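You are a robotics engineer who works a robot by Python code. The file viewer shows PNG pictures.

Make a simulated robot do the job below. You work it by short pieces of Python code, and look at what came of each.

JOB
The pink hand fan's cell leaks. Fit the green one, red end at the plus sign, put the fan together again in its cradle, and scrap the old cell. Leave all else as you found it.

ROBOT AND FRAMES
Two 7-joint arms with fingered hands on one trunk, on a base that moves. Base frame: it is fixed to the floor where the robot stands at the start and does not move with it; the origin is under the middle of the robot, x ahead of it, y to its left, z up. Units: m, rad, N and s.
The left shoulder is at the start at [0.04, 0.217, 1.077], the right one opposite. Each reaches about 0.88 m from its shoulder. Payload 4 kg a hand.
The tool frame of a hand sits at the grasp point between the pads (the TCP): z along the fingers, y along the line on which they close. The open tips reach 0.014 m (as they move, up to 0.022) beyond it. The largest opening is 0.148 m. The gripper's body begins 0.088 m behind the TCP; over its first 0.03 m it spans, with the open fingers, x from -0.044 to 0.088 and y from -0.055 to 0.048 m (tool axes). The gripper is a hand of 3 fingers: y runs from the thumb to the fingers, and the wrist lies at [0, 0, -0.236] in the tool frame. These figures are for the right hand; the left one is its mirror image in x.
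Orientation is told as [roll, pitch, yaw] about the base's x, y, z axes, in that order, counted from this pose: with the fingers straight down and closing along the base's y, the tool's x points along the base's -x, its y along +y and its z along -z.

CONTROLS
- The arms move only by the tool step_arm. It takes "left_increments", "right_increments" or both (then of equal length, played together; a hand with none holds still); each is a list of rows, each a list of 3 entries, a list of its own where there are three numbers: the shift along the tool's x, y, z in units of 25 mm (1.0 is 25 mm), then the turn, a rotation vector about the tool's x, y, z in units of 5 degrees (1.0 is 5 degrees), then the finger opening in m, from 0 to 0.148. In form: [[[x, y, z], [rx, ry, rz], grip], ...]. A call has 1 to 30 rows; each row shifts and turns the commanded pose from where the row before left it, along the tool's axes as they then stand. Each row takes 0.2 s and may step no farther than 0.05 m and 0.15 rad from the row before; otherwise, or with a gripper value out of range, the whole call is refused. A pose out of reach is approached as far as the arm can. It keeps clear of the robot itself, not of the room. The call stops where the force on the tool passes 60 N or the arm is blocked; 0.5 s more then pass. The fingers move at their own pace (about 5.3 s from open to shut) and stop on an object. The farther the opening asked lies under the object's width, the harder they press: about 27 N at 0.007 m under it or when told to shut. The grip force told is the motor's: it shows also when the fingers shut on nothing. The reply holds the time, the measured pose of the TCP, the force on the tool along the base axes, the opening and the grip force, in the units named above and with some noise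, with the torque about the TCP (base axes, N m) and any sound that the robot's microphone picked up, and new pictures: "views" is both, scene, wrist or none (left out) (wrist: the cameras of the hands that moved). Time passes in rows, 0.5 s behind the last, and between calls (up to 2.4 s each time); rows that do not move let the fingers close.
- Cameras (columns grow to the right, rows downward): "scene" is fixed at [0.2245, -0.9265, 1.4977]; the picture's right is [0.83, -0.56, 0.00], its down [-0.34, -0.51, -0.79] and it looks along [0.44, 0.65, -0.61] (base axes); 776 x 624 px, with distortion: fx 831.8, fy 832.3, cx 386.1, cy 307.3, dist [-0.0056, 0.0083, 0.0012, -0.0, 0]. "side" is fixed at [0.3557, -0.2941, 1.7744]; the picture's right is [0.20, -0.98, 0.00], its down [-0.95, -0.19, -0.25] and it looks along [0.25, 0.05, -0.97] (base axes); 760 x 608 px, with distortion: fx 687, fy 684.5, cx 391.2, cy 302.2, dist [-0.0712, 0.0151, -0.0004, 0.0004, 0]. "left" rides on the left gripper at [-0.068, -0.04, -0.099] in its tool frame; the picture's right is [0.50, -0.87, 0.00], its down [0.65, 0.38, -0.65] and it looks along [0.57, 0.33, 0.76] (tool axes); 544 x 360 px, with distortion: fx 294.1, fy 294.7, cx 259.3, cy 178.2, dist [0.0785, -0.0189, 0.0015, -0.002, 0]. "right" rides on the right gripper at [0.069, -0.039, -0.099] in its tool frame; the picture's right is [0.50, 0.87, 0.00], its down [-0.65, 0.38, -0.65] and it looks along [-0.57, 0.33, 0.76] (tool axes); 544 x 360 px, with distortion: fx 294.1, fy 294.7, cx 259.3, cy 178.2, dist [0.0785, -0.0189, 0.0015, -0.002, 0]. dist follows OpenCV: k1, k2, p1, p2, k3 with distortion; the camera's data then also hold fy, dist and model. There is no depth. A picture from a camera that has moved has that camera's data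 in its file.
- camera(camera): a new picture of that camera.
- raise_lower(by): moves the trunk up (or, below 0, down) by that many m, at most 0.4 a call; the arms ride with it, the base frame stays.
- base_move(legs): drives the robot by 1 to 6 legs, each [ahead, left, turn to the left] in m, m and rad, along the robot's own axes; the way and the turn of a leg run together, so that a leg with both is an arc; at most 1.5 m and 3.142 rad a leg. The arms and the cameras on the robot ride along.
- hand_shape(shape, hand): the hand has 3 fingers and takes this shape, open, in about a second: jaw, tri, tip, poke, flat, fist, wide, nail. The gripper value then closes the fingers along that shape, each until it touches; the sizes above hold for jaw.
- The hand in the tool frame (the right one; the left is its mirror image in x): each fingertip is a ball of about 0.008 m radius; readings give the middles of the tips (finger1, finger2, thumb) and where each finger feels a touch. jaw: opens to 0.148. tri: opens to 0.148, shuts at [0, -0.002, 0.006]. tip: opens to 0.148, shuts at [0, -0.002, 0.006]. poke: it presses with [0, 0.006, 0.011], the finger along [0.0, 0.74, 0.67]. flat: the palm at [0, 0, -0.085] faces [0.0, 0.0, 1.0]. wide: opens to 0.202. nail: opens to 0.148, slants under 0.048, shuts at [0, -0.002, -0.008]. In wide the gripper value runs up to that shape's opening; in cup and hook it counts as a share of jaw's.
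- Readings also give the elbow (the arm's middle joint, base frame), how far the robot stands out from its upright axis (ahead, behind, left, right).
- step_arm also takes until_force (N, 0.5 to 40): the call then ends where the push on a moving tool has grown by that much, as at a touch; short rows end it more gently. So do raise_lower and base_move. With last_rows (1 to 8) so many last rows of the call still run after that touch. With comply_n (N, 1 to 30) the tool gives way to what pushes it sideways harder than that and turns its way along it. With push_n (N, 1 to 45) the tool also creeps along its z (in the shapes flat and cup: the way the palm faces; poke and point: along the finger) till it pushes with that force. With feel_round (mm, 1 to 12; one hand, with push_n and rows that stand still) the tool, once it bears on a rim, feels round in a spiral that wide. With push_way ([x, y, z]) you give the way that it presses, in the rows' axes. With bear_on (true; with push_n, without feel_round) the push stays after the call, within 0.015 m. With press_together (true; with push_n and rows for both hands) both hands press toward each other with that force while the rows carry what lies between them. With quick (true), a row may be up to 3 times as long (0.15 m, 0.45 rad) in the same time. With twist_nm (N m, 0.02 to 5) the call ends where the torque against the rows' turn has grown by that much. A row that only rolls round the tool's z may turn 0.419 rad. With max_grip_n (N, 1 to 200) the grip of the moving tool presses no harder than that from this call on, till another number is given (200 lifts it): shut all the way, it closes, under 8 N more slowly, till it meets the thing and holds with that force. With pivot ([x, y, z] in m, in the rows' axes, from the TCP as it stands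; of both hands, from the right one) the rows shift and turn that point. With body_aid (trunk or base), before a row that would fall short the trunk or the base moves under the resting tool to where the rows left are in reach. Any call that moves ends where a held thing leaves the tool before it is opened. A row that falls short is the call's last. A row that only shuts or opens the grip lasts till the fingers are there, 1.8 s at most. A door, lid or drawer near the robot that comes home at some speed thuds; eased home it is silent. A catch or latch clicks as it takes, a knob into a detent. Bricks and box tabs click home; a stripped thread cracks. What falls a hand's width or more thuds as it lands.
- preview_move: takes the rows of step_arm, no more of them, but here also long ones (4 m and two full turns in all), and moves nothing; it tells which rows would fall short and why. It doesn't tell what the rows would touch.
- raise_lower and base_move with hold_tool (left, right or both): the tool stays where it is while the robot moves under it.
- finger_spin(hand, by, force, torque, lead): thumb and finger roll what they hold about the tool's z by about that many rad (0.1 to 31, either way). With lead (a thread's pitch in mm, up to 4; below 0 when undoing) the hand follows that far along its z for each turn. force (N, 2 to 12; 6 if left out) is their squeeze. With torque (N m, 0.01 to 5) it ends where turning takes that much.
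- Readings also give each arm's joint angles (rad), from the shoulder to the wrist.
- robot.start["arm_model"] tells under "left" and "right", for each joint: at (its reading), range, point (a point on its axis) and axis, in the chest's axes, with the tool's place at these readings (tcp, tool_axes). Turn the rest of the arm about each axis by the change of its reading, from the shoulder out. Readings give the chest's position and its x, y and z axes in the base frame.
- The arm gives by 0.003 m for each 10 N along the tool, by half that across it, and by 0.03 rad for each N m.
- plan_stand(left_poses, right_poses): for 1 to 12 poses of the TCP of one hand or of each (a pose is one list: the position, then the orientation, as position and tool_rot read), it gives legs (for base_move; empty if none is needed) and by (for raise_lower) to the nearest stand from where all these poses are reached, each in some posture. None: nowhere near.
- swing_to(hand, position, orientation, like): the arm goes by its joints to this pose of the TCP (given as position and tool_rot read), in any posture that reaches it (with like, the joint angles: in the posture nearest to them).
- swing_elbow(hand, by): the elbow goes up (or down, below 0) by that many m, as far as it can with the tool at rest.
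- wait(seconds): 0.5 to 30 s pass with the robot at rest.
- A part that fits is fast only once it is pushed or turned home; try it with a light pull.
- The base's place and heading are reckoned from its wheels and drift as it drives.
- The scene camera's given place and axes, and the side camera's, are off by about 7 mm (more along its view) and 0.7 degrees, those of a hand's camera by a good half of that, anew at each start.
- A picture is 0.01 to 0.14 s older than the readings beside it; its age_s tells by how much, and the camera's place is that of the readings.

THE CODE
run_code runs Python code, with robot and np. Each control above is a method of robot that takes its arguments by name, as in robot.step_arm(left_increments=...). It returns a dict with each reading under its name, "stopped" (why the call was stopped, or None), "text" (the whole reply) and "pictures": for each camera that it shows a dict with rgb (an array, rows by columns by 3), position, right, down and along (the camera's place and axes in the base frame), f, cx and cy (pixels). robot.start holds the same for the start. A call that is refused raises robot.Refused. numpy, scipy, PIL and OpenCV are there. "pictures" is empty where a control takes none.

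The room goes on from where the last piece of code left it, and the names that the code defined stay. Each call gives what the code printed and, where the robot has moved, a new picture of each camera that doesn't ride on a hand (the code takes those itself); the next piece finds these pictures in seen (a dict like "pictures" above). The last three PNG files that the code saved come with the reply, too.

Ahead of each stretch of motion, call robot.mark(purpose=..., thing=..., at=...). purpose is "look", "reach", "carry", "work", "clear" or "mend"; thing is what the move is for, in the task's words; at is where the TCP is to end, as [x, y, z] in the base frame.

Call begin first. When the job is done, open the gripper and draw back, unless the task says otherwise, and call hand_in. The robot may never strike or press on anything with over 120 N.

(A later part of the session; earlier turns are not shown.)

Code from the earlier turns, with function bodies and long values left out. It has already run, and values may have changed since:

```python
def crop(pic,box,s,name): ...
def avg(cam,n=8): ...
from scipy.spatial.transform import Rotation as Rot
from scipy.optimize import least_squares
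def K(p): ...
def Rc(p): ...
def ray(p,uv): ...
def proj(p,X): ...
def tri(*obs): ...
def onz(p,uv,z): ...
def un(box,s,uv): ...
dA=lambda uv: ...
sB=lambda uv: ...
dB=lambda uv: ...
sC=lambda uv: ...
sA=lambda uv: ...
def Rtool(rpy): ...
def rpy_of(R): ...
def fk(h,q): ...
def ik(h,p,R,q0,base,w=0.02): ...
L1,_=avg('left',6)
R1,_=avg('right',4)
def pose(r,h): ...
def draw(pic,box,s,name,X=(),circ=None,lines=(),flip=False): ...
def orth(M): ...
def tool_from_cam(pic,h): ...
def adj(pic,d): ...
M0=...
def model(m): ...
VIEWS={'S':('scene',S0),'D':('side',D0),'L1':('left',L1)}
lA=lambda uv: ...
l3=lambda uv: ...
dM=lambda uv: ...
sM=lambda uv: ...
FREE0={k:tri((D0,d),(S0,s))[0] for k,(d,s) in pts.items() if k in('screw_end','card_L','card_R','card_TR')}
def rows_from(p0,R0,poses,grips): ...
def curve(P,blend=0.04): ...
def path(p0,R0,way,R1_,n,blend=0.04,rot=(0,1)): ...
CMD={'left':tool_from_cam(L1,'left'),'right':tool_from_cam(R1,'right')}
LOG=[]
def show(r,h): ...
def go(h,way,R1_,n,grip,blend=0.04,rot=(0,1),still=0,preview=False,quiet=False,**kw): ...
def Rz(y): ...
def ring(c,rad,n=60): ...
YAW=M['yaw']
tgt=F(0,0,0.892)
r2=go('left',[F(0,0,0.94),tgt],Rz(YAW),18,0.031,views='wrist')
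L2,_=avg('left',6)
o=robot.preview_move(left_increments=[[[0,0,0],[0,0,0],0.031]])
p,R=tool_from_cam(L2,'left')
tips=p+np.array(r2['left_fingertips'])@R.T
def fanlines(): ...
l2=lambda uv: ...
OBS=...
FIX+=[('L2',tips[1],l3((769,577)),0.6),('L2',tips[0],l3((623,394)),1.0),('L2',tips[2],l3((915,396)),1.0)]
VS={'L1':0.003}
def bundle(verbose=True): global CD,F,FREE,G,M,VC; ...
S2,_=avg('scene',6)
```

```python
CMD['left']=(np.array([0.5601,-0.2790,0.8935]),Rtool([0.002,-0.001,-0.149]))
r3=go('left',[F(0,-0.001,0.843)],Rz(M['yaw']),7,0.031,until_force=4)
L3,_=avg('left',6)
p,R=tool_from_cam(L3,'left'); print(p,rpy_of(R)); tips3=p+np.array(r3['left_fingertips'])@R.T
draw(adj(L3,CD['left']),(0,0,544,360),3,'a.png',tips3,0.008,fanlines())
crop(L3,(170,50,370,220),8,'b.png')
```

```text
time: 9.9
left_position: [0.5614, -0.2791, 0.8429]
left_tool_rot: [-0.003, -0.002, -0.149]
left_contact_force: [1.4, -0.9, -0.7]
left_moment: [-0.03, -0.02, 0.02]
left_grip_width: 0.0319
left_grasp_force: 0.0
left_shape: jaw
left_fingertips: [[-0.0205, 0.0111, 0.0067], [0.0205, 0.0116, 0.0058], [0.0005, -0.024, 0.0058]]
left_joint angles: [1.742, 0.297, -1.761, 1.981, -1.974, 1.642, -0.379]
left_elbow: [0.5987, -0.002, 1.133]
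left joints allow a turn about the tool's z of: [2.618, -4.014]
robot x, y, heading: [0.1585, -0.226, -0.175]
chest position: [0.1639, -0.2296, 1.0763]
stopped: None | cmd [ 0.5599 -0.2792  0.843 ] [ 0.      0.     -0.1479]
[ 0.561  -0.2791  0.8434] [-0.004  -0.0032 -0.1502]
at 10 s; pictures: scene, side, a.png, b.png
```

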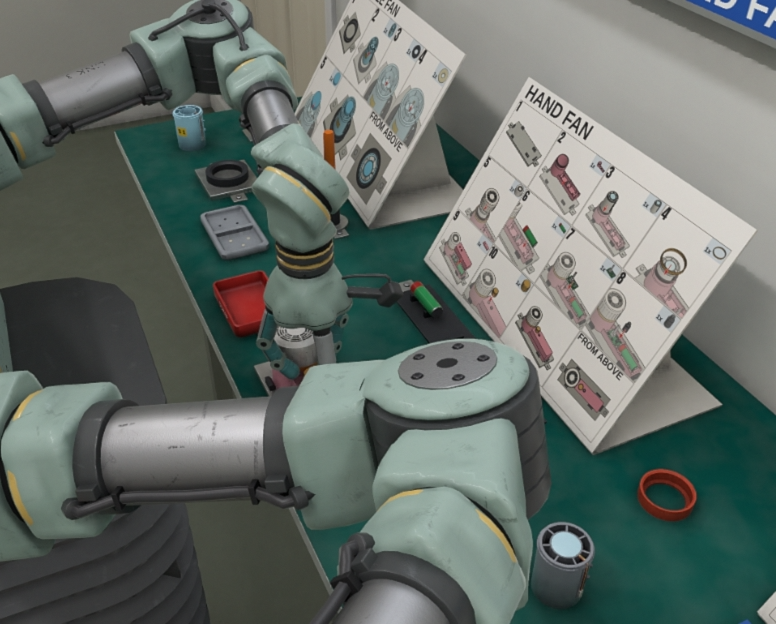

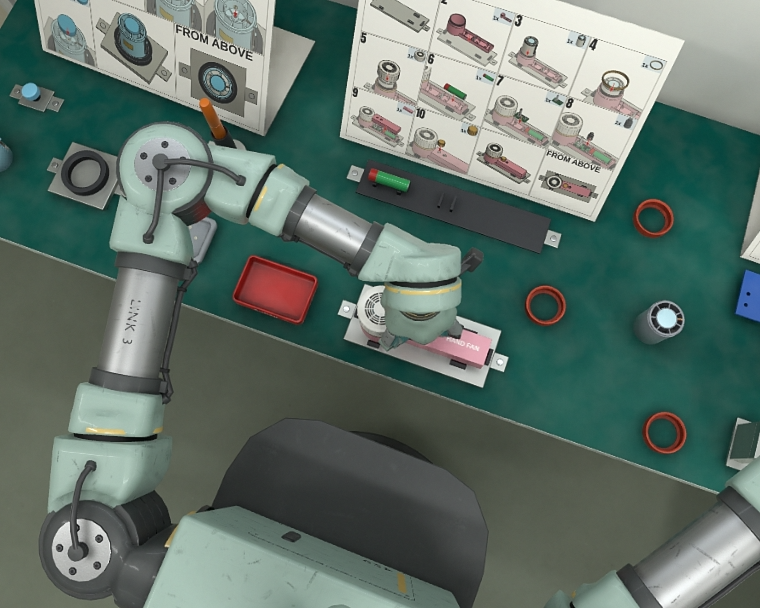

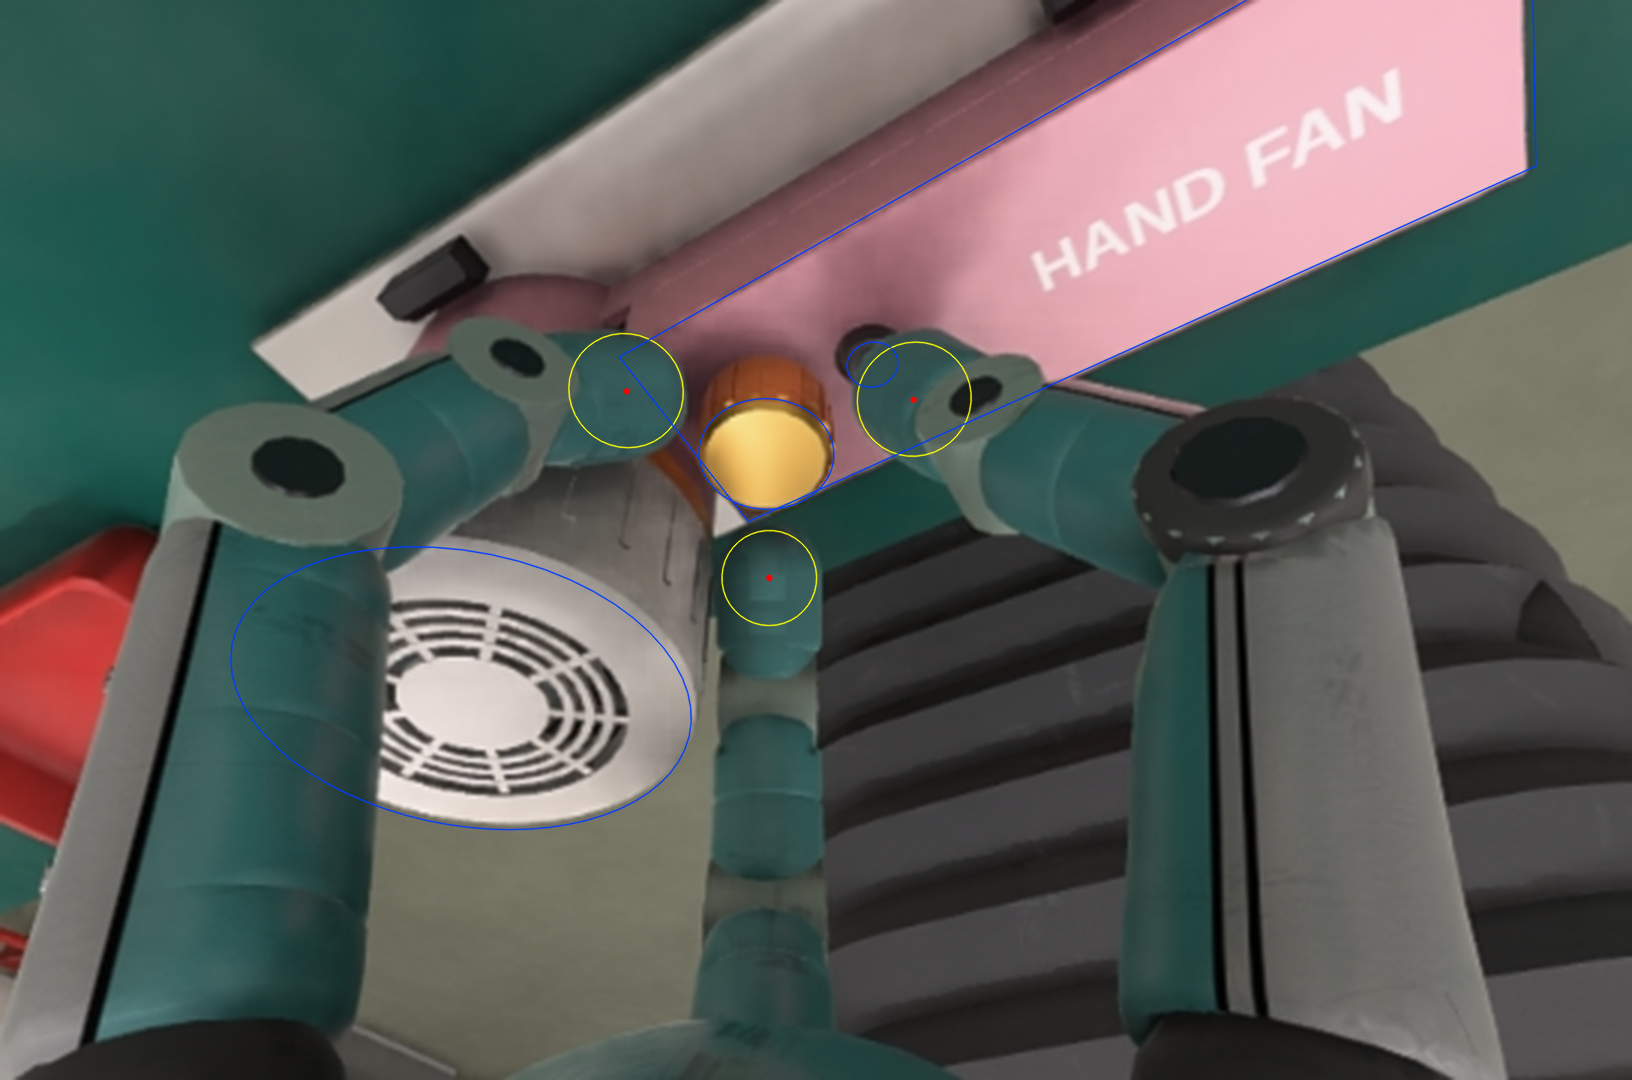

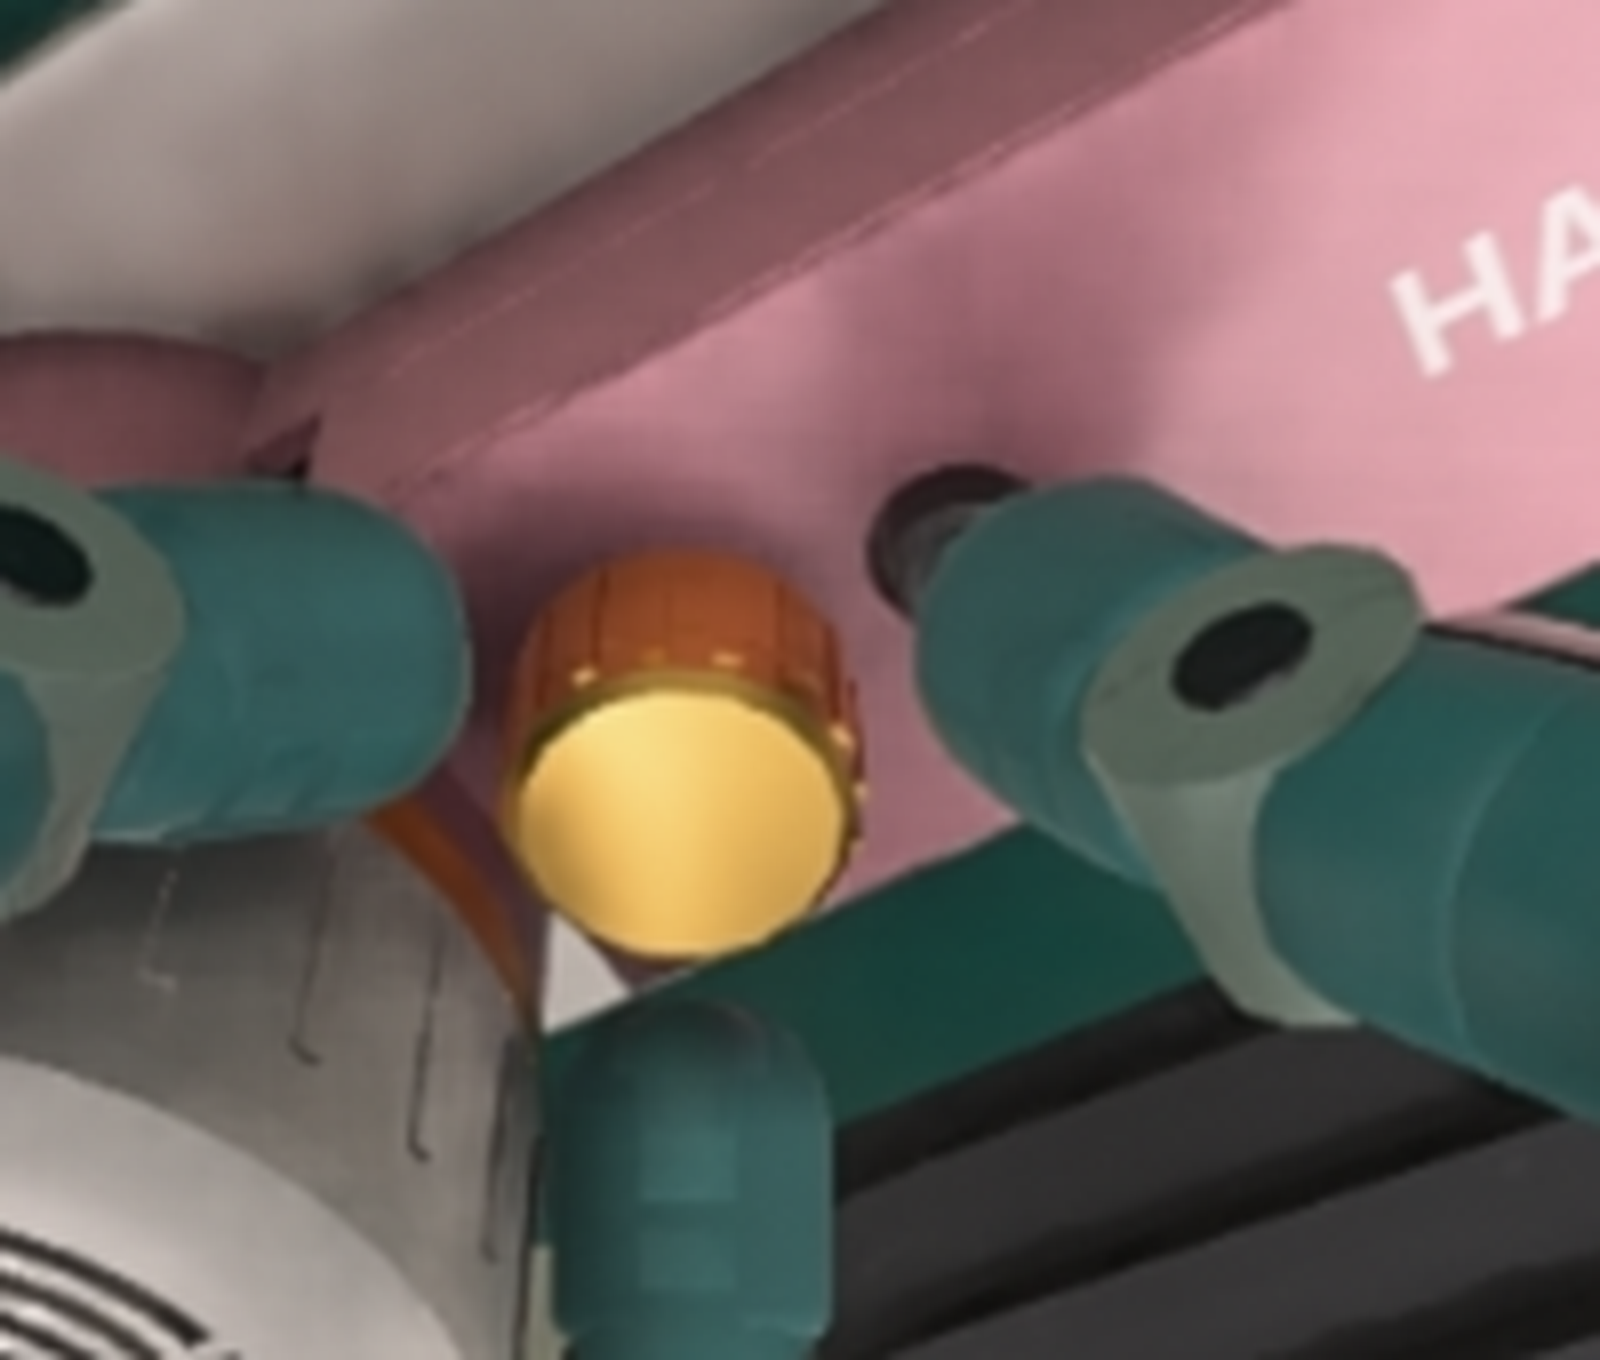

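```python
l3b=lambda uv:un((170,50),8,uv)
VIEWS['L3']=('left',L3)
OBS+=[('L3','knobtop',l3b((680,828)),0.3),('L3','headtop',l3((474,704)),0.4),('L3','cov_end_near',l3((1528,169)),0.4),('L3','pl_head_far',l3((251,347)),0.4)]
FREE0['H']=F(0,-0.05,0.819);FREE0['N']=F(0,-0.09,0.819)
OBS+=[('L3','H',l3((1049,266)),0.4),('L2','H',l3((999,142)),0.4),('L1','H',lA((944,696)),0.5),('L3','N',l3((1387,101)),0.4),('L2','N',l3((1237,12)),0.8),('L1','N',lA((1220,565)),0.5)]
bundle()
```

```text
{'kx': (0.5596, 0.7), 'ky': (-0.2776, 0.7), 'yaw': (-0.1472, 3.5), 'zp': (0.7831, 1.5), 'zc': (0.8181, 1.3), 'zk': (0.8331, 1.2), 'zh': (0.8613, 1.1), 'zb': (0.8213, 1.4), 'vh': (0.0501, 0.5), 'vb': (-0.0193, 0.3), 'cw': (0.0199, 0.2), 'cv0': (-0.1086, 0.8), 'cv1': (0.0162, 0.3), 'pw': (0.0446, 0.3), 'pv0': (-0.1203, 0.9), 'pv1': (0.0952, 0.8), 'pu': (0.0001, 0.2), 'zs': (0.7805, 2.0), 'mx': (0.7701, 1.3), 'my': (-0.2986, 1.2), 'myaw': (-0.1468, 3.8), 'ml': (0.1504, 1.1), 'mw': (0.0295, 0.3), 'zm': (0.7789, 2.0), 'ms': (0.163, 1.2)}
{'scene': array([-0.0006, -0.0033,  0.006 , -0.0068,  0.0009, -0.0093]), 'side': array([-0.0037, -0.0022, -0.0043, -0.0103, -0.0059,  0.0039]), 'left': array([ 0.0031,  0.0016, -0.003 , -0.0029, -0.0075, -0.0039]), 'right': array([ 0., -0.,  0., -0., -0.,  0.])}
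{'L1': array([ 0.0002,  0.001 , -0.0014,  0.0001,  0.0005, -0.0011]), 'L2': array([-0.0003, -0.0001,  0.0001, -0.0001, -0.0017, -0.0018]), 'L3': array([ 0.0002, -0.0001, -0.0004, -0.0002, -0.0014, -0.0002])}
{'screw_end': array([ 0.5402, -0.4088,  0.7809]), 'card_L': array([ 0.8495, -0.1018,  0.7821]), 'card_R': array([ 0.7868, -0.5194,  0.7799]), 'card_TR': array([ 0.9347, -0.5417,  1.0437]), 'H': array([ 0.5534, -0.3268,  0.8201]), 'N': array([ 0.5462, -0.3695,  0.8202])}
S mat_screwL [ 0.7253 -0.0103]
L2 knobtop [0.102  0.6479]
L3 H [ 0.6633 -0.3232]
L2 H [-0.9646  0.419 ]
L2 N [ 2.592  -1.8452]
at 10 s; pictures: none, as the robot has not moved
```

```python
r4=go('left',[np.array([0.5592,-0.2783,0.8362])],None,3,0.031,until_force=2.5)
if not r4['stopped']:
    r5=go('left',[],None,0,0.012,still=3,max_grip_n=20)
    L4,_=avg('left',4)
    p,R=tool_from_cam(L4,'left'); print(p,rpy_of(R)); tips4=p+np.array(r5['left_fingertips'])@R.T
    draw(adj(L4,CD['left']),(0,0,544,360),3,'a.png',tips4,0.008,fanlines())
```

```text
time: 10.8
left_position: [0.5593, -0.2803, 0.8381]
left_tool_rot: [-0.003, -0.002, -0.149]
left_contact_force: [0.6, 0.1, 2.5]
left_moment: [-0.03, 0.01, 0.02]
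left_grip_width: 0.0321
left_grasp_force: 0.1
left_shape: jaw
left_fingertips: [[-0.0205, 0.0111, 0.0067], [0.0205, 0.0116, 0.0058], [0.0001, -0.0234, 0.0047]]
left_touch: [-, -, [0.0004, -0.0233, 0.013]]
left_joint angles: [1.731, 0.297, -1.768, 1.983, -1.984, 1.635, -0.372]
left_elbow: [0.5999, -0.0065, 1.1272]
left joints allow a turn about the tool's z of: [2.618, -4.014]
robot x, y, heading: [0.1585, -0.226, -0.175]
chest position: [0.1637, -0.2295, 1.0764]
stopped: None | cmd [ 0.5592 -0.2783  0.8362] [ 0.      0.     -0.1479]
time: 12.4
left_position: [0.559, -0.2828, 0.8399]
left_tool_rot: [-0.015, -0.005, -0.151]
left_contact_force: [-1.8, -6.3, 5.0]
left_mean force: [-0.64, -3.27, 4.39]
left_moment: [-0.33, 0.02, -0.02]
left_grip_width: 0.02
left_grasp_force: 19.8
left_shape: jaw
left_fingertips: [[-0.015, 0.0067, 0.0047], [0.0144, 0.0065, 0.0032], [-0.0005, -0.0165, 0.005]]
left_touch: [[-0.0104, 0.0062, 0.0051], [0.0095, 0.005, 0.0048], [-0.0016, -0.0178, 0.014]]
left_joint angles: [1.73, 0.3, -1.761, 1.984, -1.984, 1.628, -0.372]
left_elbow: [0.6003, -0.0023, 1.1288]
left joints allow a turn about the tool's z of: [2.618, -4.014]
robot x, y, heading: [0.1585, -0.226, -0.175]
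chest position: [0.1632, -0.2299, 1.076]
stopped: None | cmd [ 0.5592 -0.2783  0.8362] [ 0.      0.     -0.1479]
[ 0.5597 -0.2824  0.839 ] [-0.0175 -0.0025 -0.1529]
at 12 s; pictures: scene, side, a.png
```

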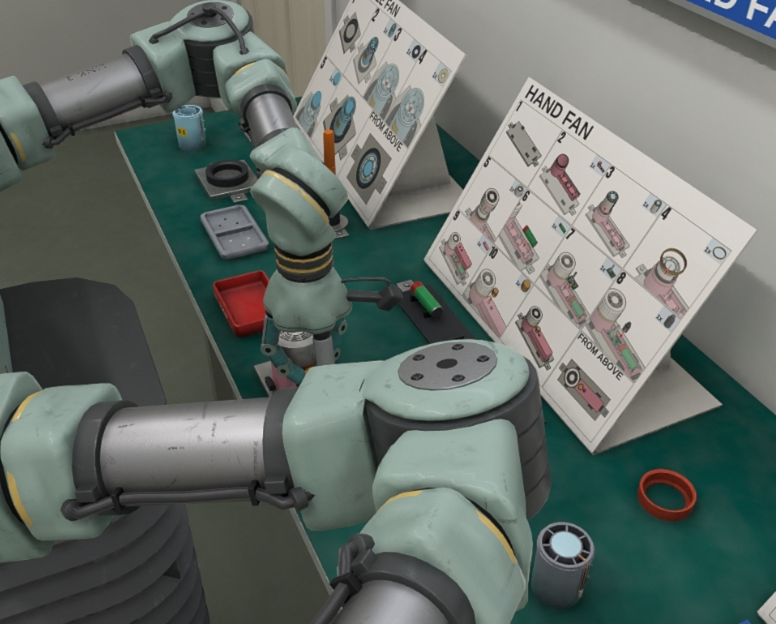

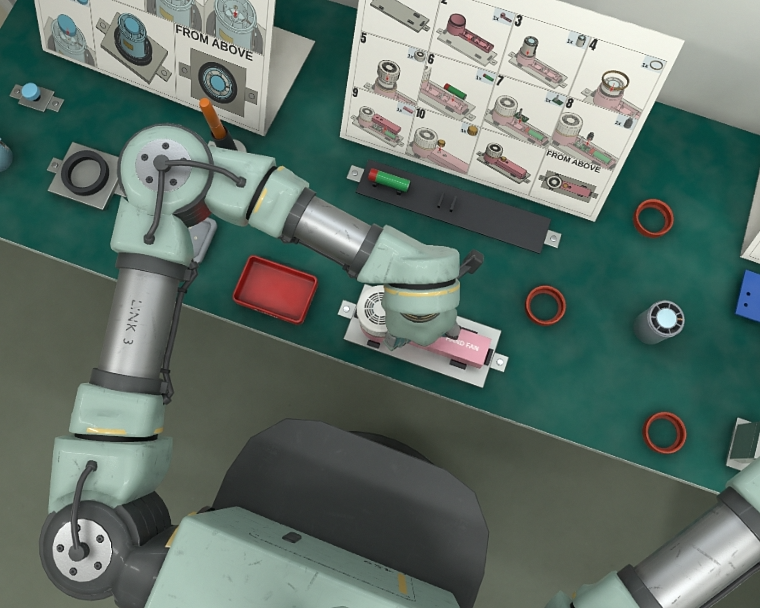

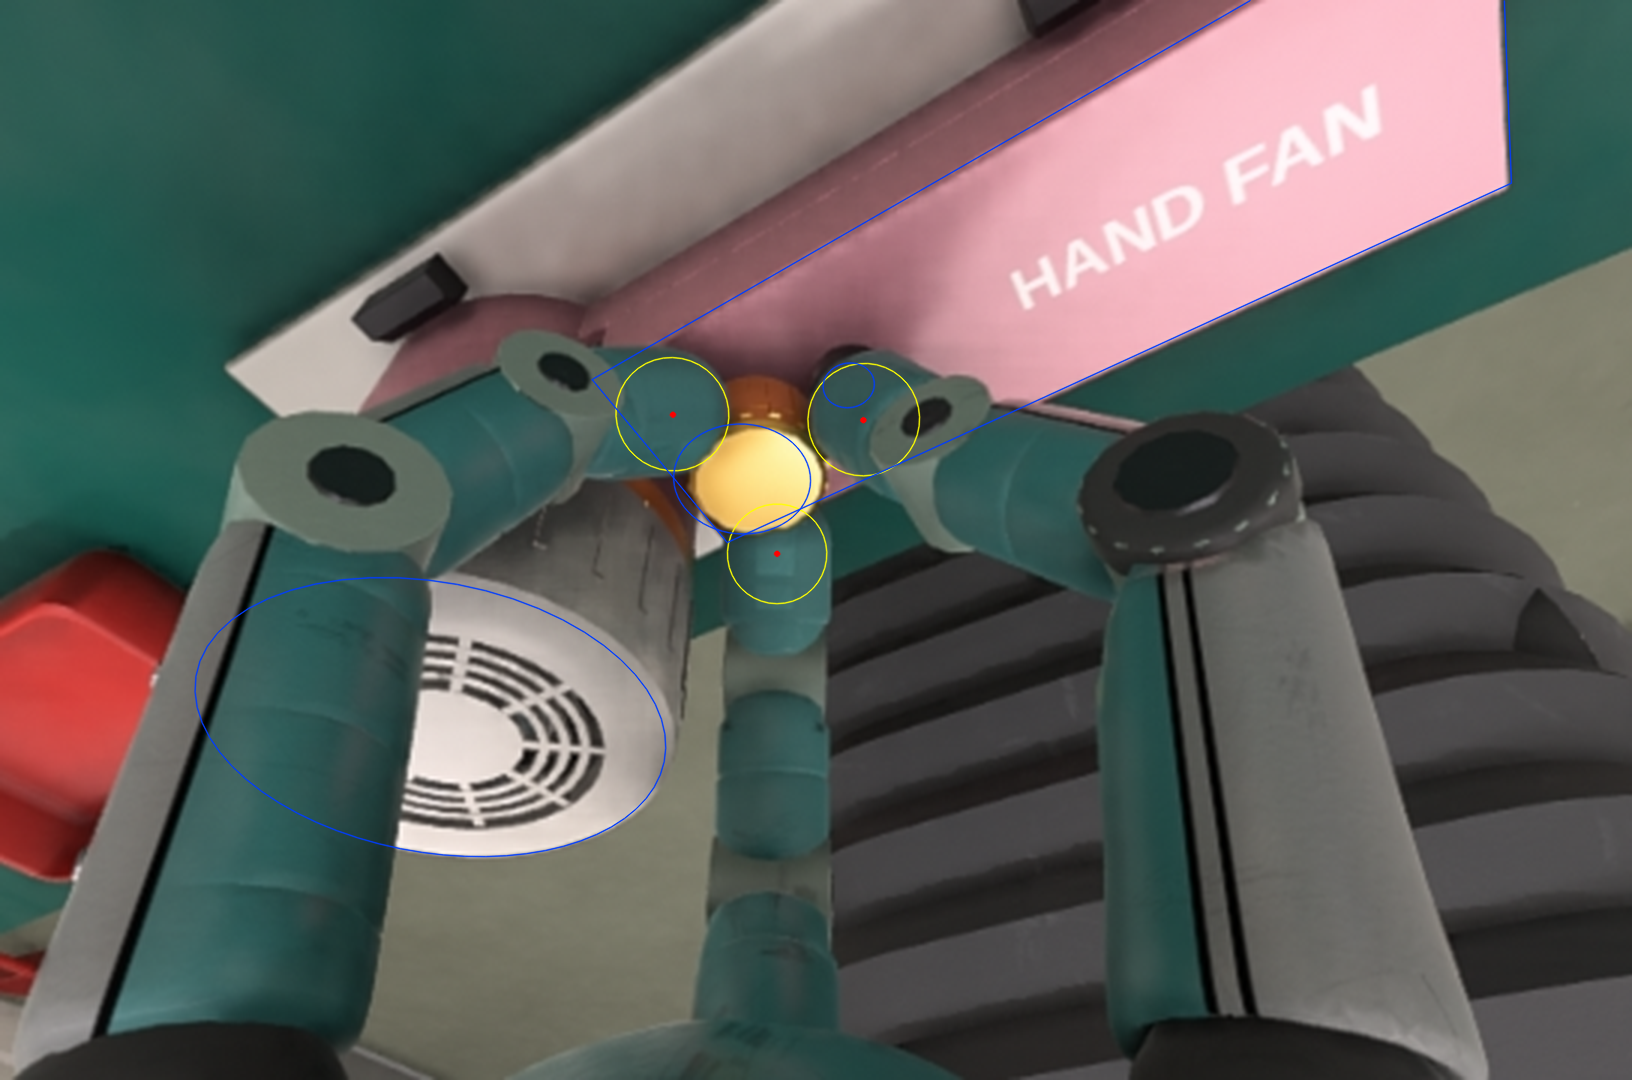

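```python
robot.mark(purpose="work",thing="fan's knob",at=[0.5592,-0.2795,0.848])
r6=go('left',[np.array([0.5592,-0.2795,0.848])],None,5,0.012,until_force=25)
def lookL(name='a.png',r=None,lines=None,h='left',box=(0,0,544,360),s=3,n=4):
    L,_=avg(h,n); p,R=tool_from_cam(L,h); print('tool by cam',p,rpy_of(R))
    t=p+np.array(r[h+'_fingertips'])@R.T if r else ()
    draw(adj(L,CD[h]),box,s,name,t,0.008,fanlines() if lines is None else lines); return L
L5=lookL('a.png',r6)
```

```text
time: 13.9
left_position: [0.5605, -0.2789, 0.8478]
left_tool_rot: [-0.003, 0.0, -0.147]
left_contact_force: [-0.7, -0.1, -0.1]
left_moment: [0.0, -0.01, 0.02]
left_grip_width: 0.0198
left_grasp_force: 20.1
left_shape: jaw
left_fingertips: [[-0.0162, 0.0086, 0.0044], [0.0135, 0.0072, 0.0039], [0.0, -0.0124, 0.0036]]
left_touch: [[-0.0101, 0.0078, 0.0052], [0.0092, 0.0061, 0.0054], [-0.0013, -0.0082, 0.0044]]
left_joint angles: [1.747, 0.297, -1.758, 1.986, -1.969, 1.648, -0.377]
left_elbow: [0.5983, -0.0025, 1.1336]
left joints allow a turn about the tool's z of: [2.618, -4.014]
robot x, y, heading: [0.1585, -0.2259, -0.175]
chest position: [0.1634, -0.2283, 1.076]
heard: pop
stopped: None | cmd [ 0.5592 -0.2795  0.848 ] [ 0.      0.     -0.1479]
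tool by cam [ 0.5593 -0.2787  0.8472] [-0.0036 -0.0019 -0.1506]
at 14 s; pictures: scene, side, a.png
```

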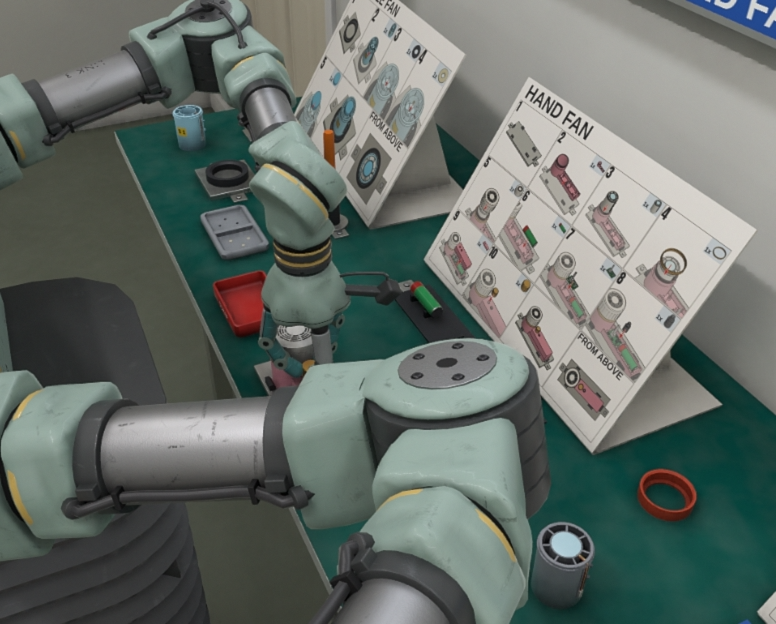

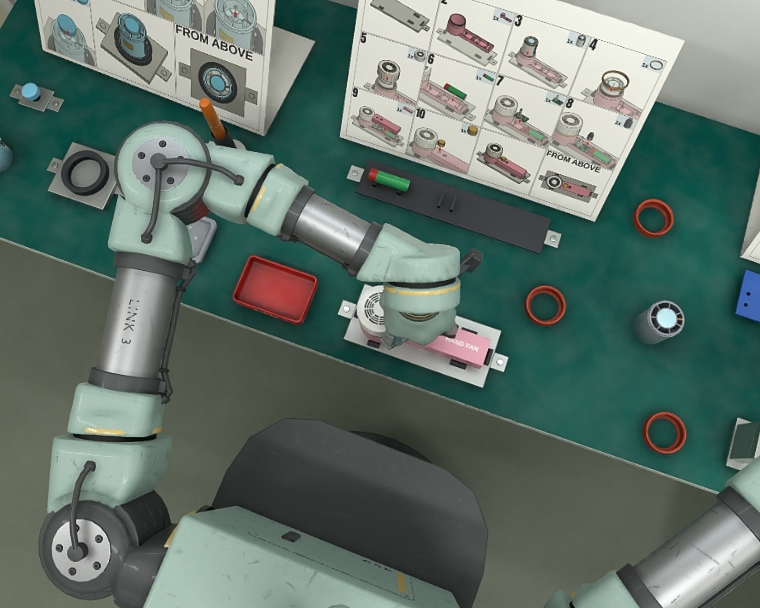

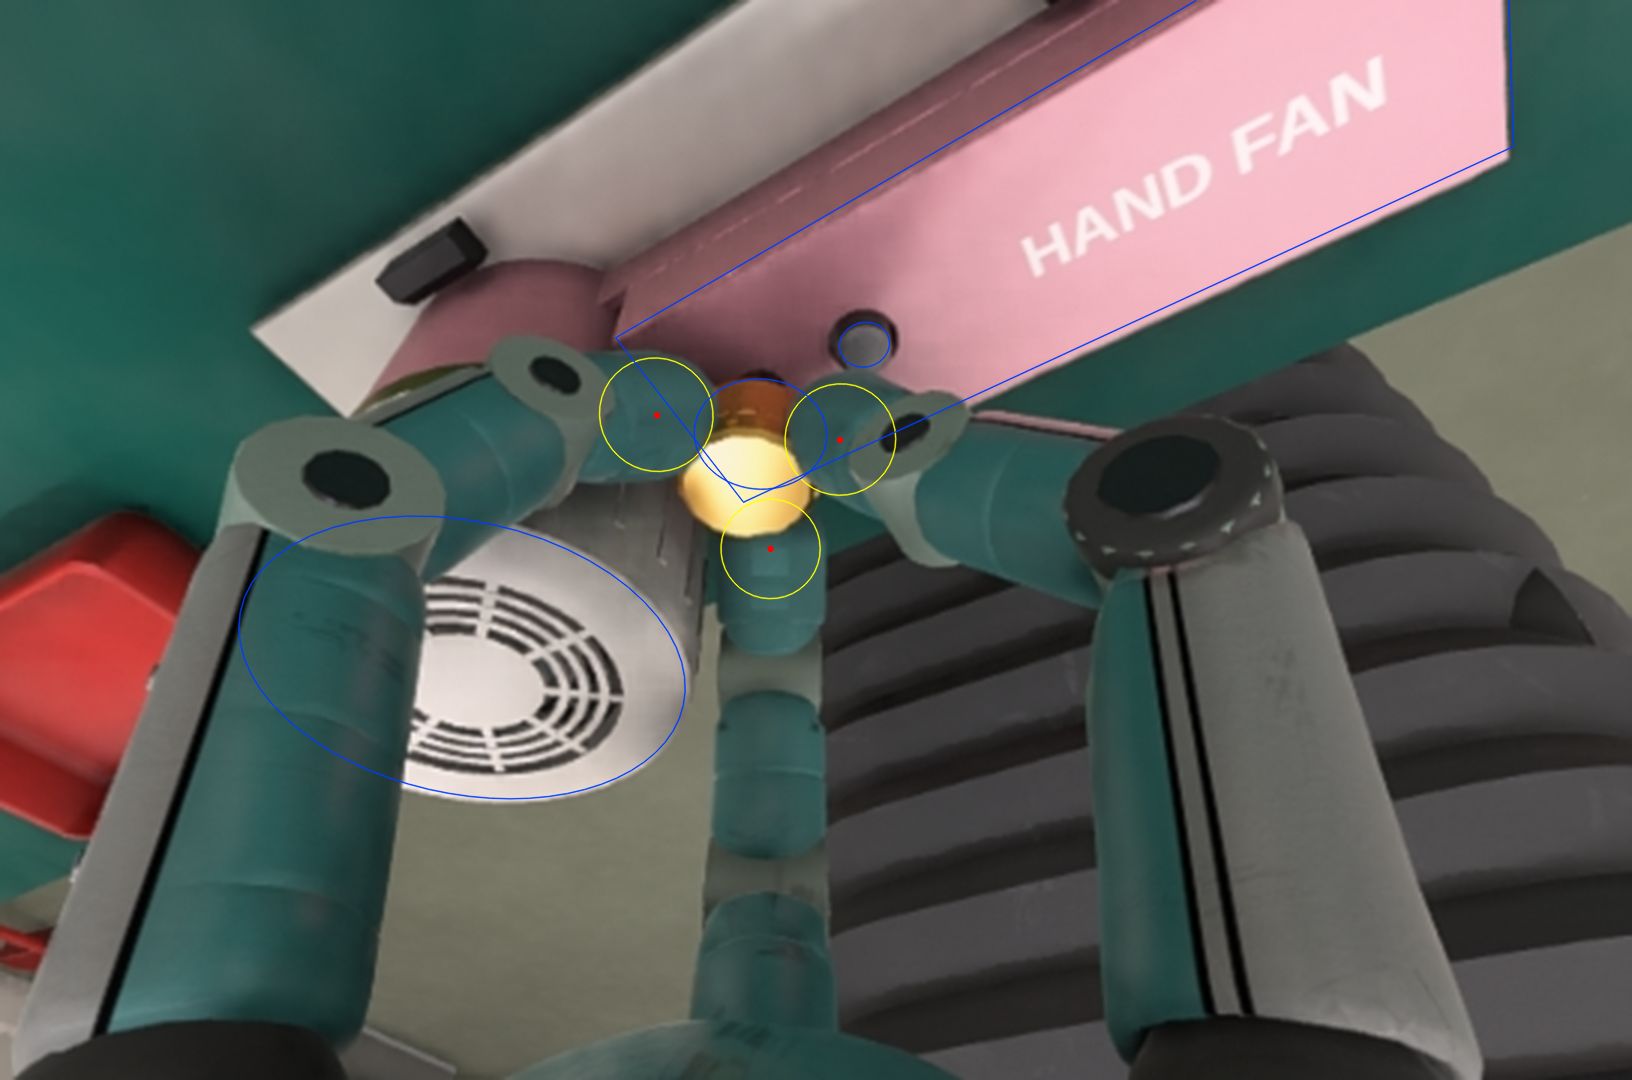

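```python
KS=np.array([0.69,-0.175])
robot.mark(purpose="carry",thing="fan's knob",at=[0.69,-0.175,0.798])
r7=go('left',[np.array([0.5592,-0.2805,0.905]),np.array([0.63,-0.27,0.905]),np.r_[KS,0.87],np.r_[KS,0.812]],None,14,0.012,blend=0.03)
L6=lookL('a.png',r7,lines=[])
crop(L6,(200,100,310,200),10,'b.png')
S6,_=avg('scene',6); crop(S6,(310,250,400,350),10,'c.png')
```

```text
time: 17.3
left_position: [0.6913, -0.1739, 0.811]
left_tool_rot: [-0.003, -0.002, -0.147]
left_contact_force: [0.1, -0.1, -0.6]
left_moment: [0.01, -0.03, 0.02]
left_grip_width: 0.0192
left_grasp_force: 19.8
left_shape: jaw
left_fingertips: [[-0.0154, 0.0108, 0.0044], [0.013, 0.009, 0.0047], [0.0002, -0.0125, 0.0033]]
left_touch: [[-0.0098, 0.0092, 0.0048], [0.0076, 0.0078, 0.0046], [-0.0007, -0.0062, 0.0041]]
left_joint angles: [1.714, 0.534, -1.881, 1.696, -1.941, 1.569, -0.878]
left_elbow: [0.5847, 0.0857, 1.1145]
left joints allow a turn about the tool's z of: [2.094, -4.363]
robot x, y, heading: [0.1585, -0.226, -0.175]
chest position: [0.1637, -0.2279, 1.076]
stopped: None | cmd [ 0.69  -0.175  0.812] [ 0.      0.     -0.1479]
tool by cam [ 0.6898 -0.1729  0.8102] [-0.0017 -0.0009 -0.1484]
at 17 s; pictures: scene, side, a.png, b.png, c.png
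```

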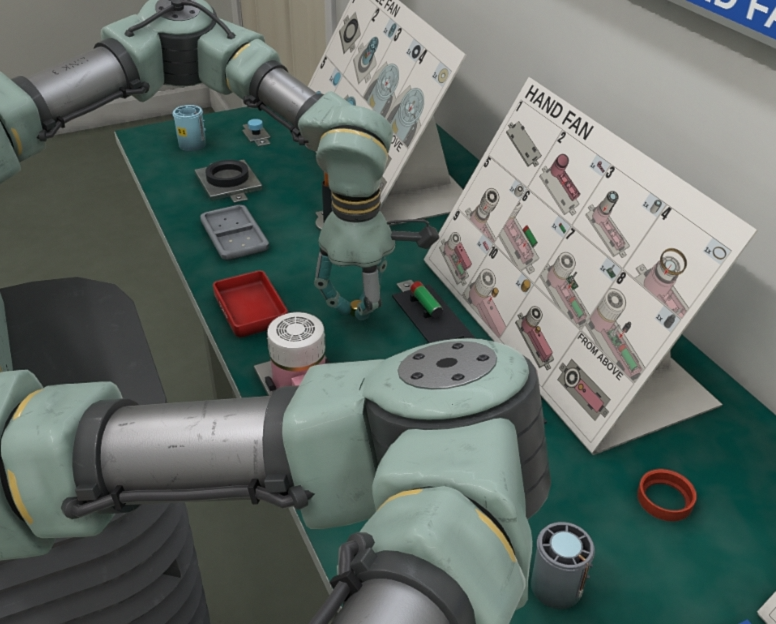

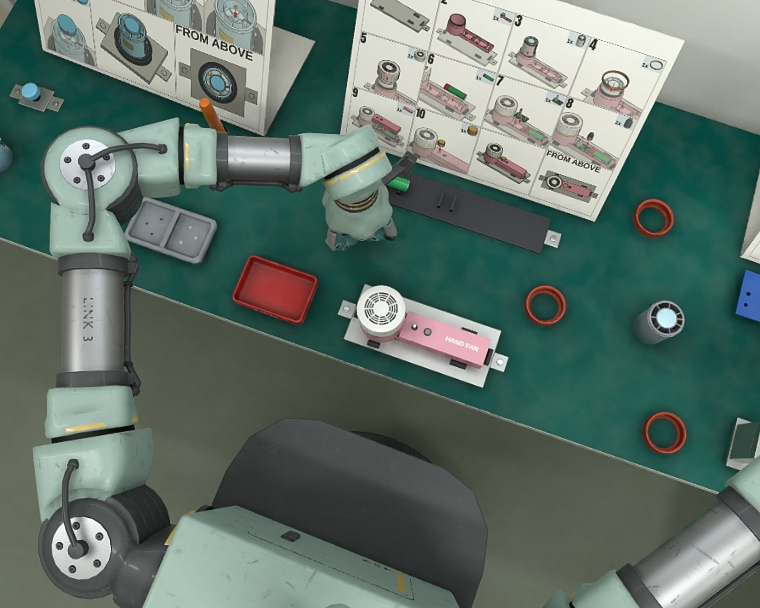

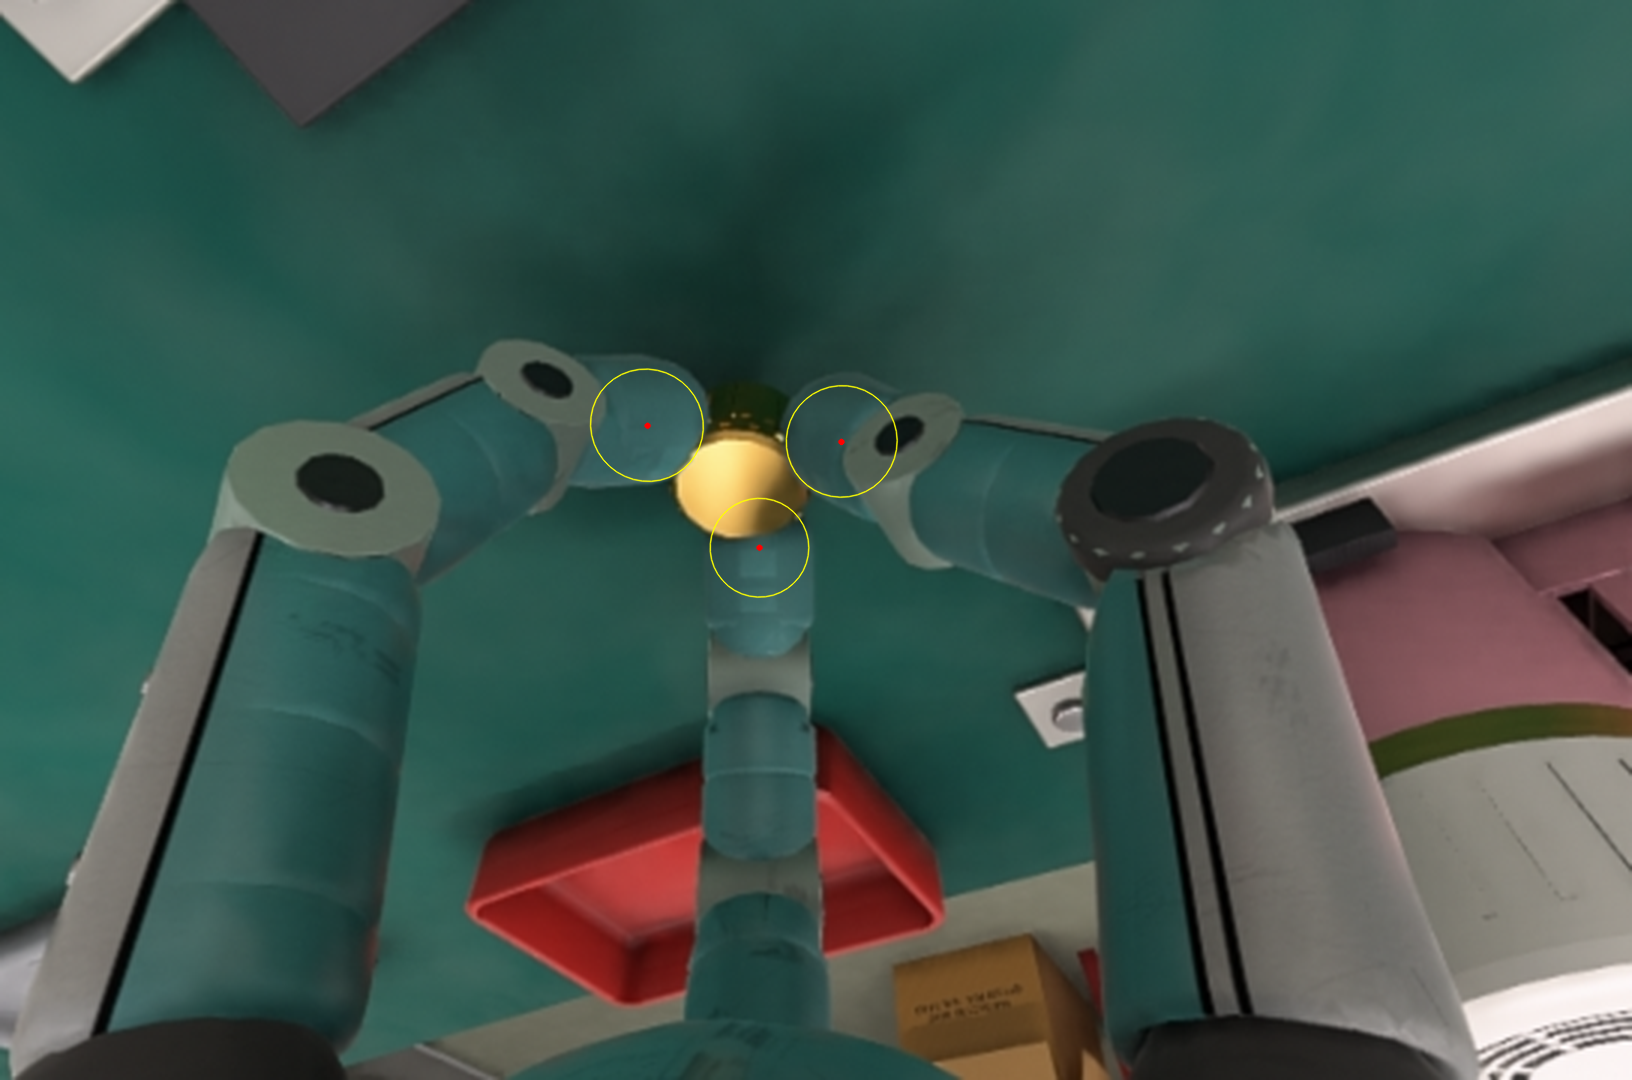

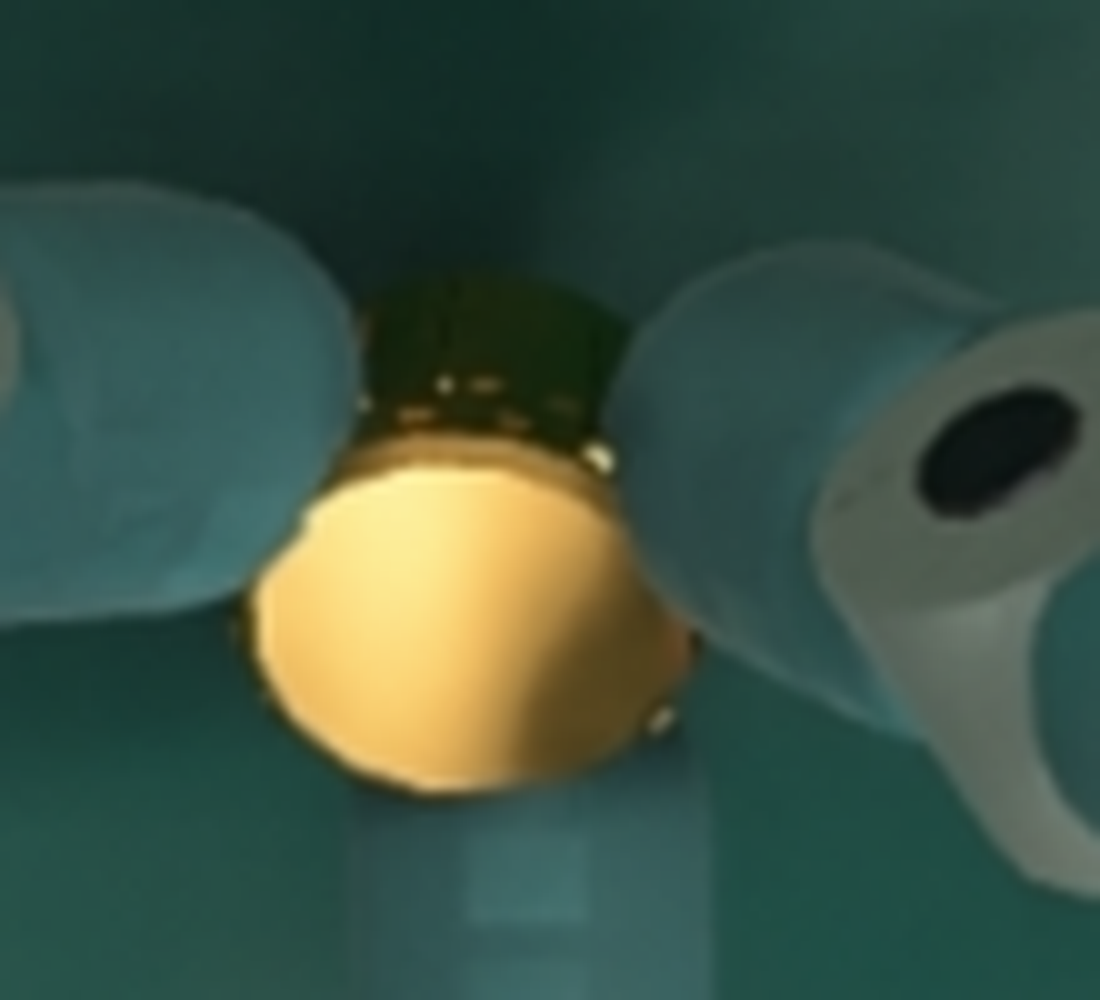

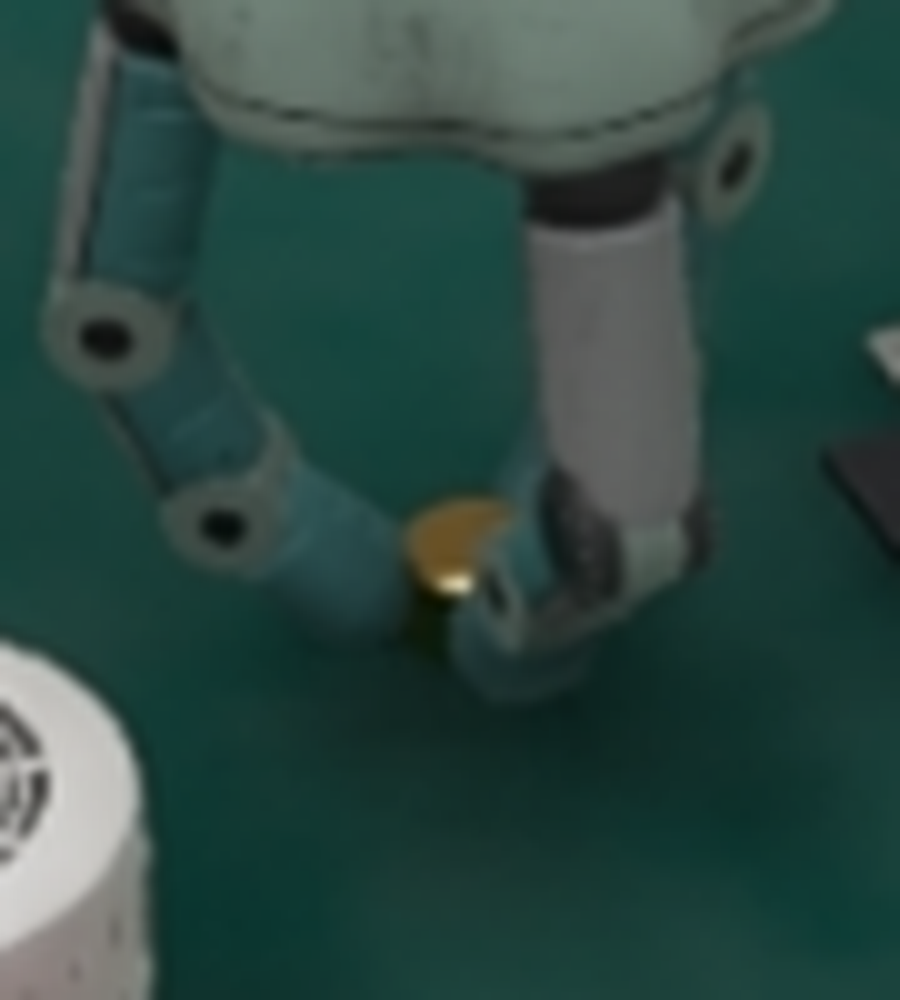

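```python
r8=go('left',[np.r_[KS,0.792]],None,10,0.012,until_force=2)
L7=lookL('a.png',r8,lines=[])
```

```text
time: 20.0
left_position: [0.6915, -0.1734, 0.7948]
left_tool_rot: [-0.001, -0.002, -0.147]
left_contact_force: [0.1, 1.0, 0.4]
left_moment: [-0.02, 0.01, 0.01]
left_grip_width: 0.0192
left_grasp_force: 19.6
left_shape: jaw
left_fingertips: [[-0.0143, 0.0108, 0.0056], [0.013, 0.01, 0.0049], [0.0002, -0.0125, 0.0033]]
left_touch: [[-0.0095, 0.0096, 0.005], [0.0092, 0.0088, 0.0051], [-0.0009, -0.0061, 0.0041]]
left_joint angles: [1.682, 0.529, -1.887, 1.684, -1.958, 1.545, -0.866]
left_elbow: [0.5883, 0.0797, 1.1099]
left joints allow a turn about the tool's z of: [2.094, -4.363]
robot x, y, heading: [0.1585, -0.226, -0.175]
chest position: [0.1636, -0.2279, 1.076]
stopped in row 10 (left hand): the force on the tool changed by as much as was asked; the commanded pose now lies on the row's line, as far along as the tool got
stopped: stopped in row 10 (left hand): the force on the tool changed by as much as was asked; the commanded pose now lies on the row's line, as far along as the tool got | cmd [ 0.6915 -0.1734  0.7948] [-0.001 -0.002 -0.147]
tool by cam [ 0.6905 -0.1739  0.7933] [-0.0028 -0.0014 -0.1485]
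at 20 s; pictures: scene, side, a.png
```

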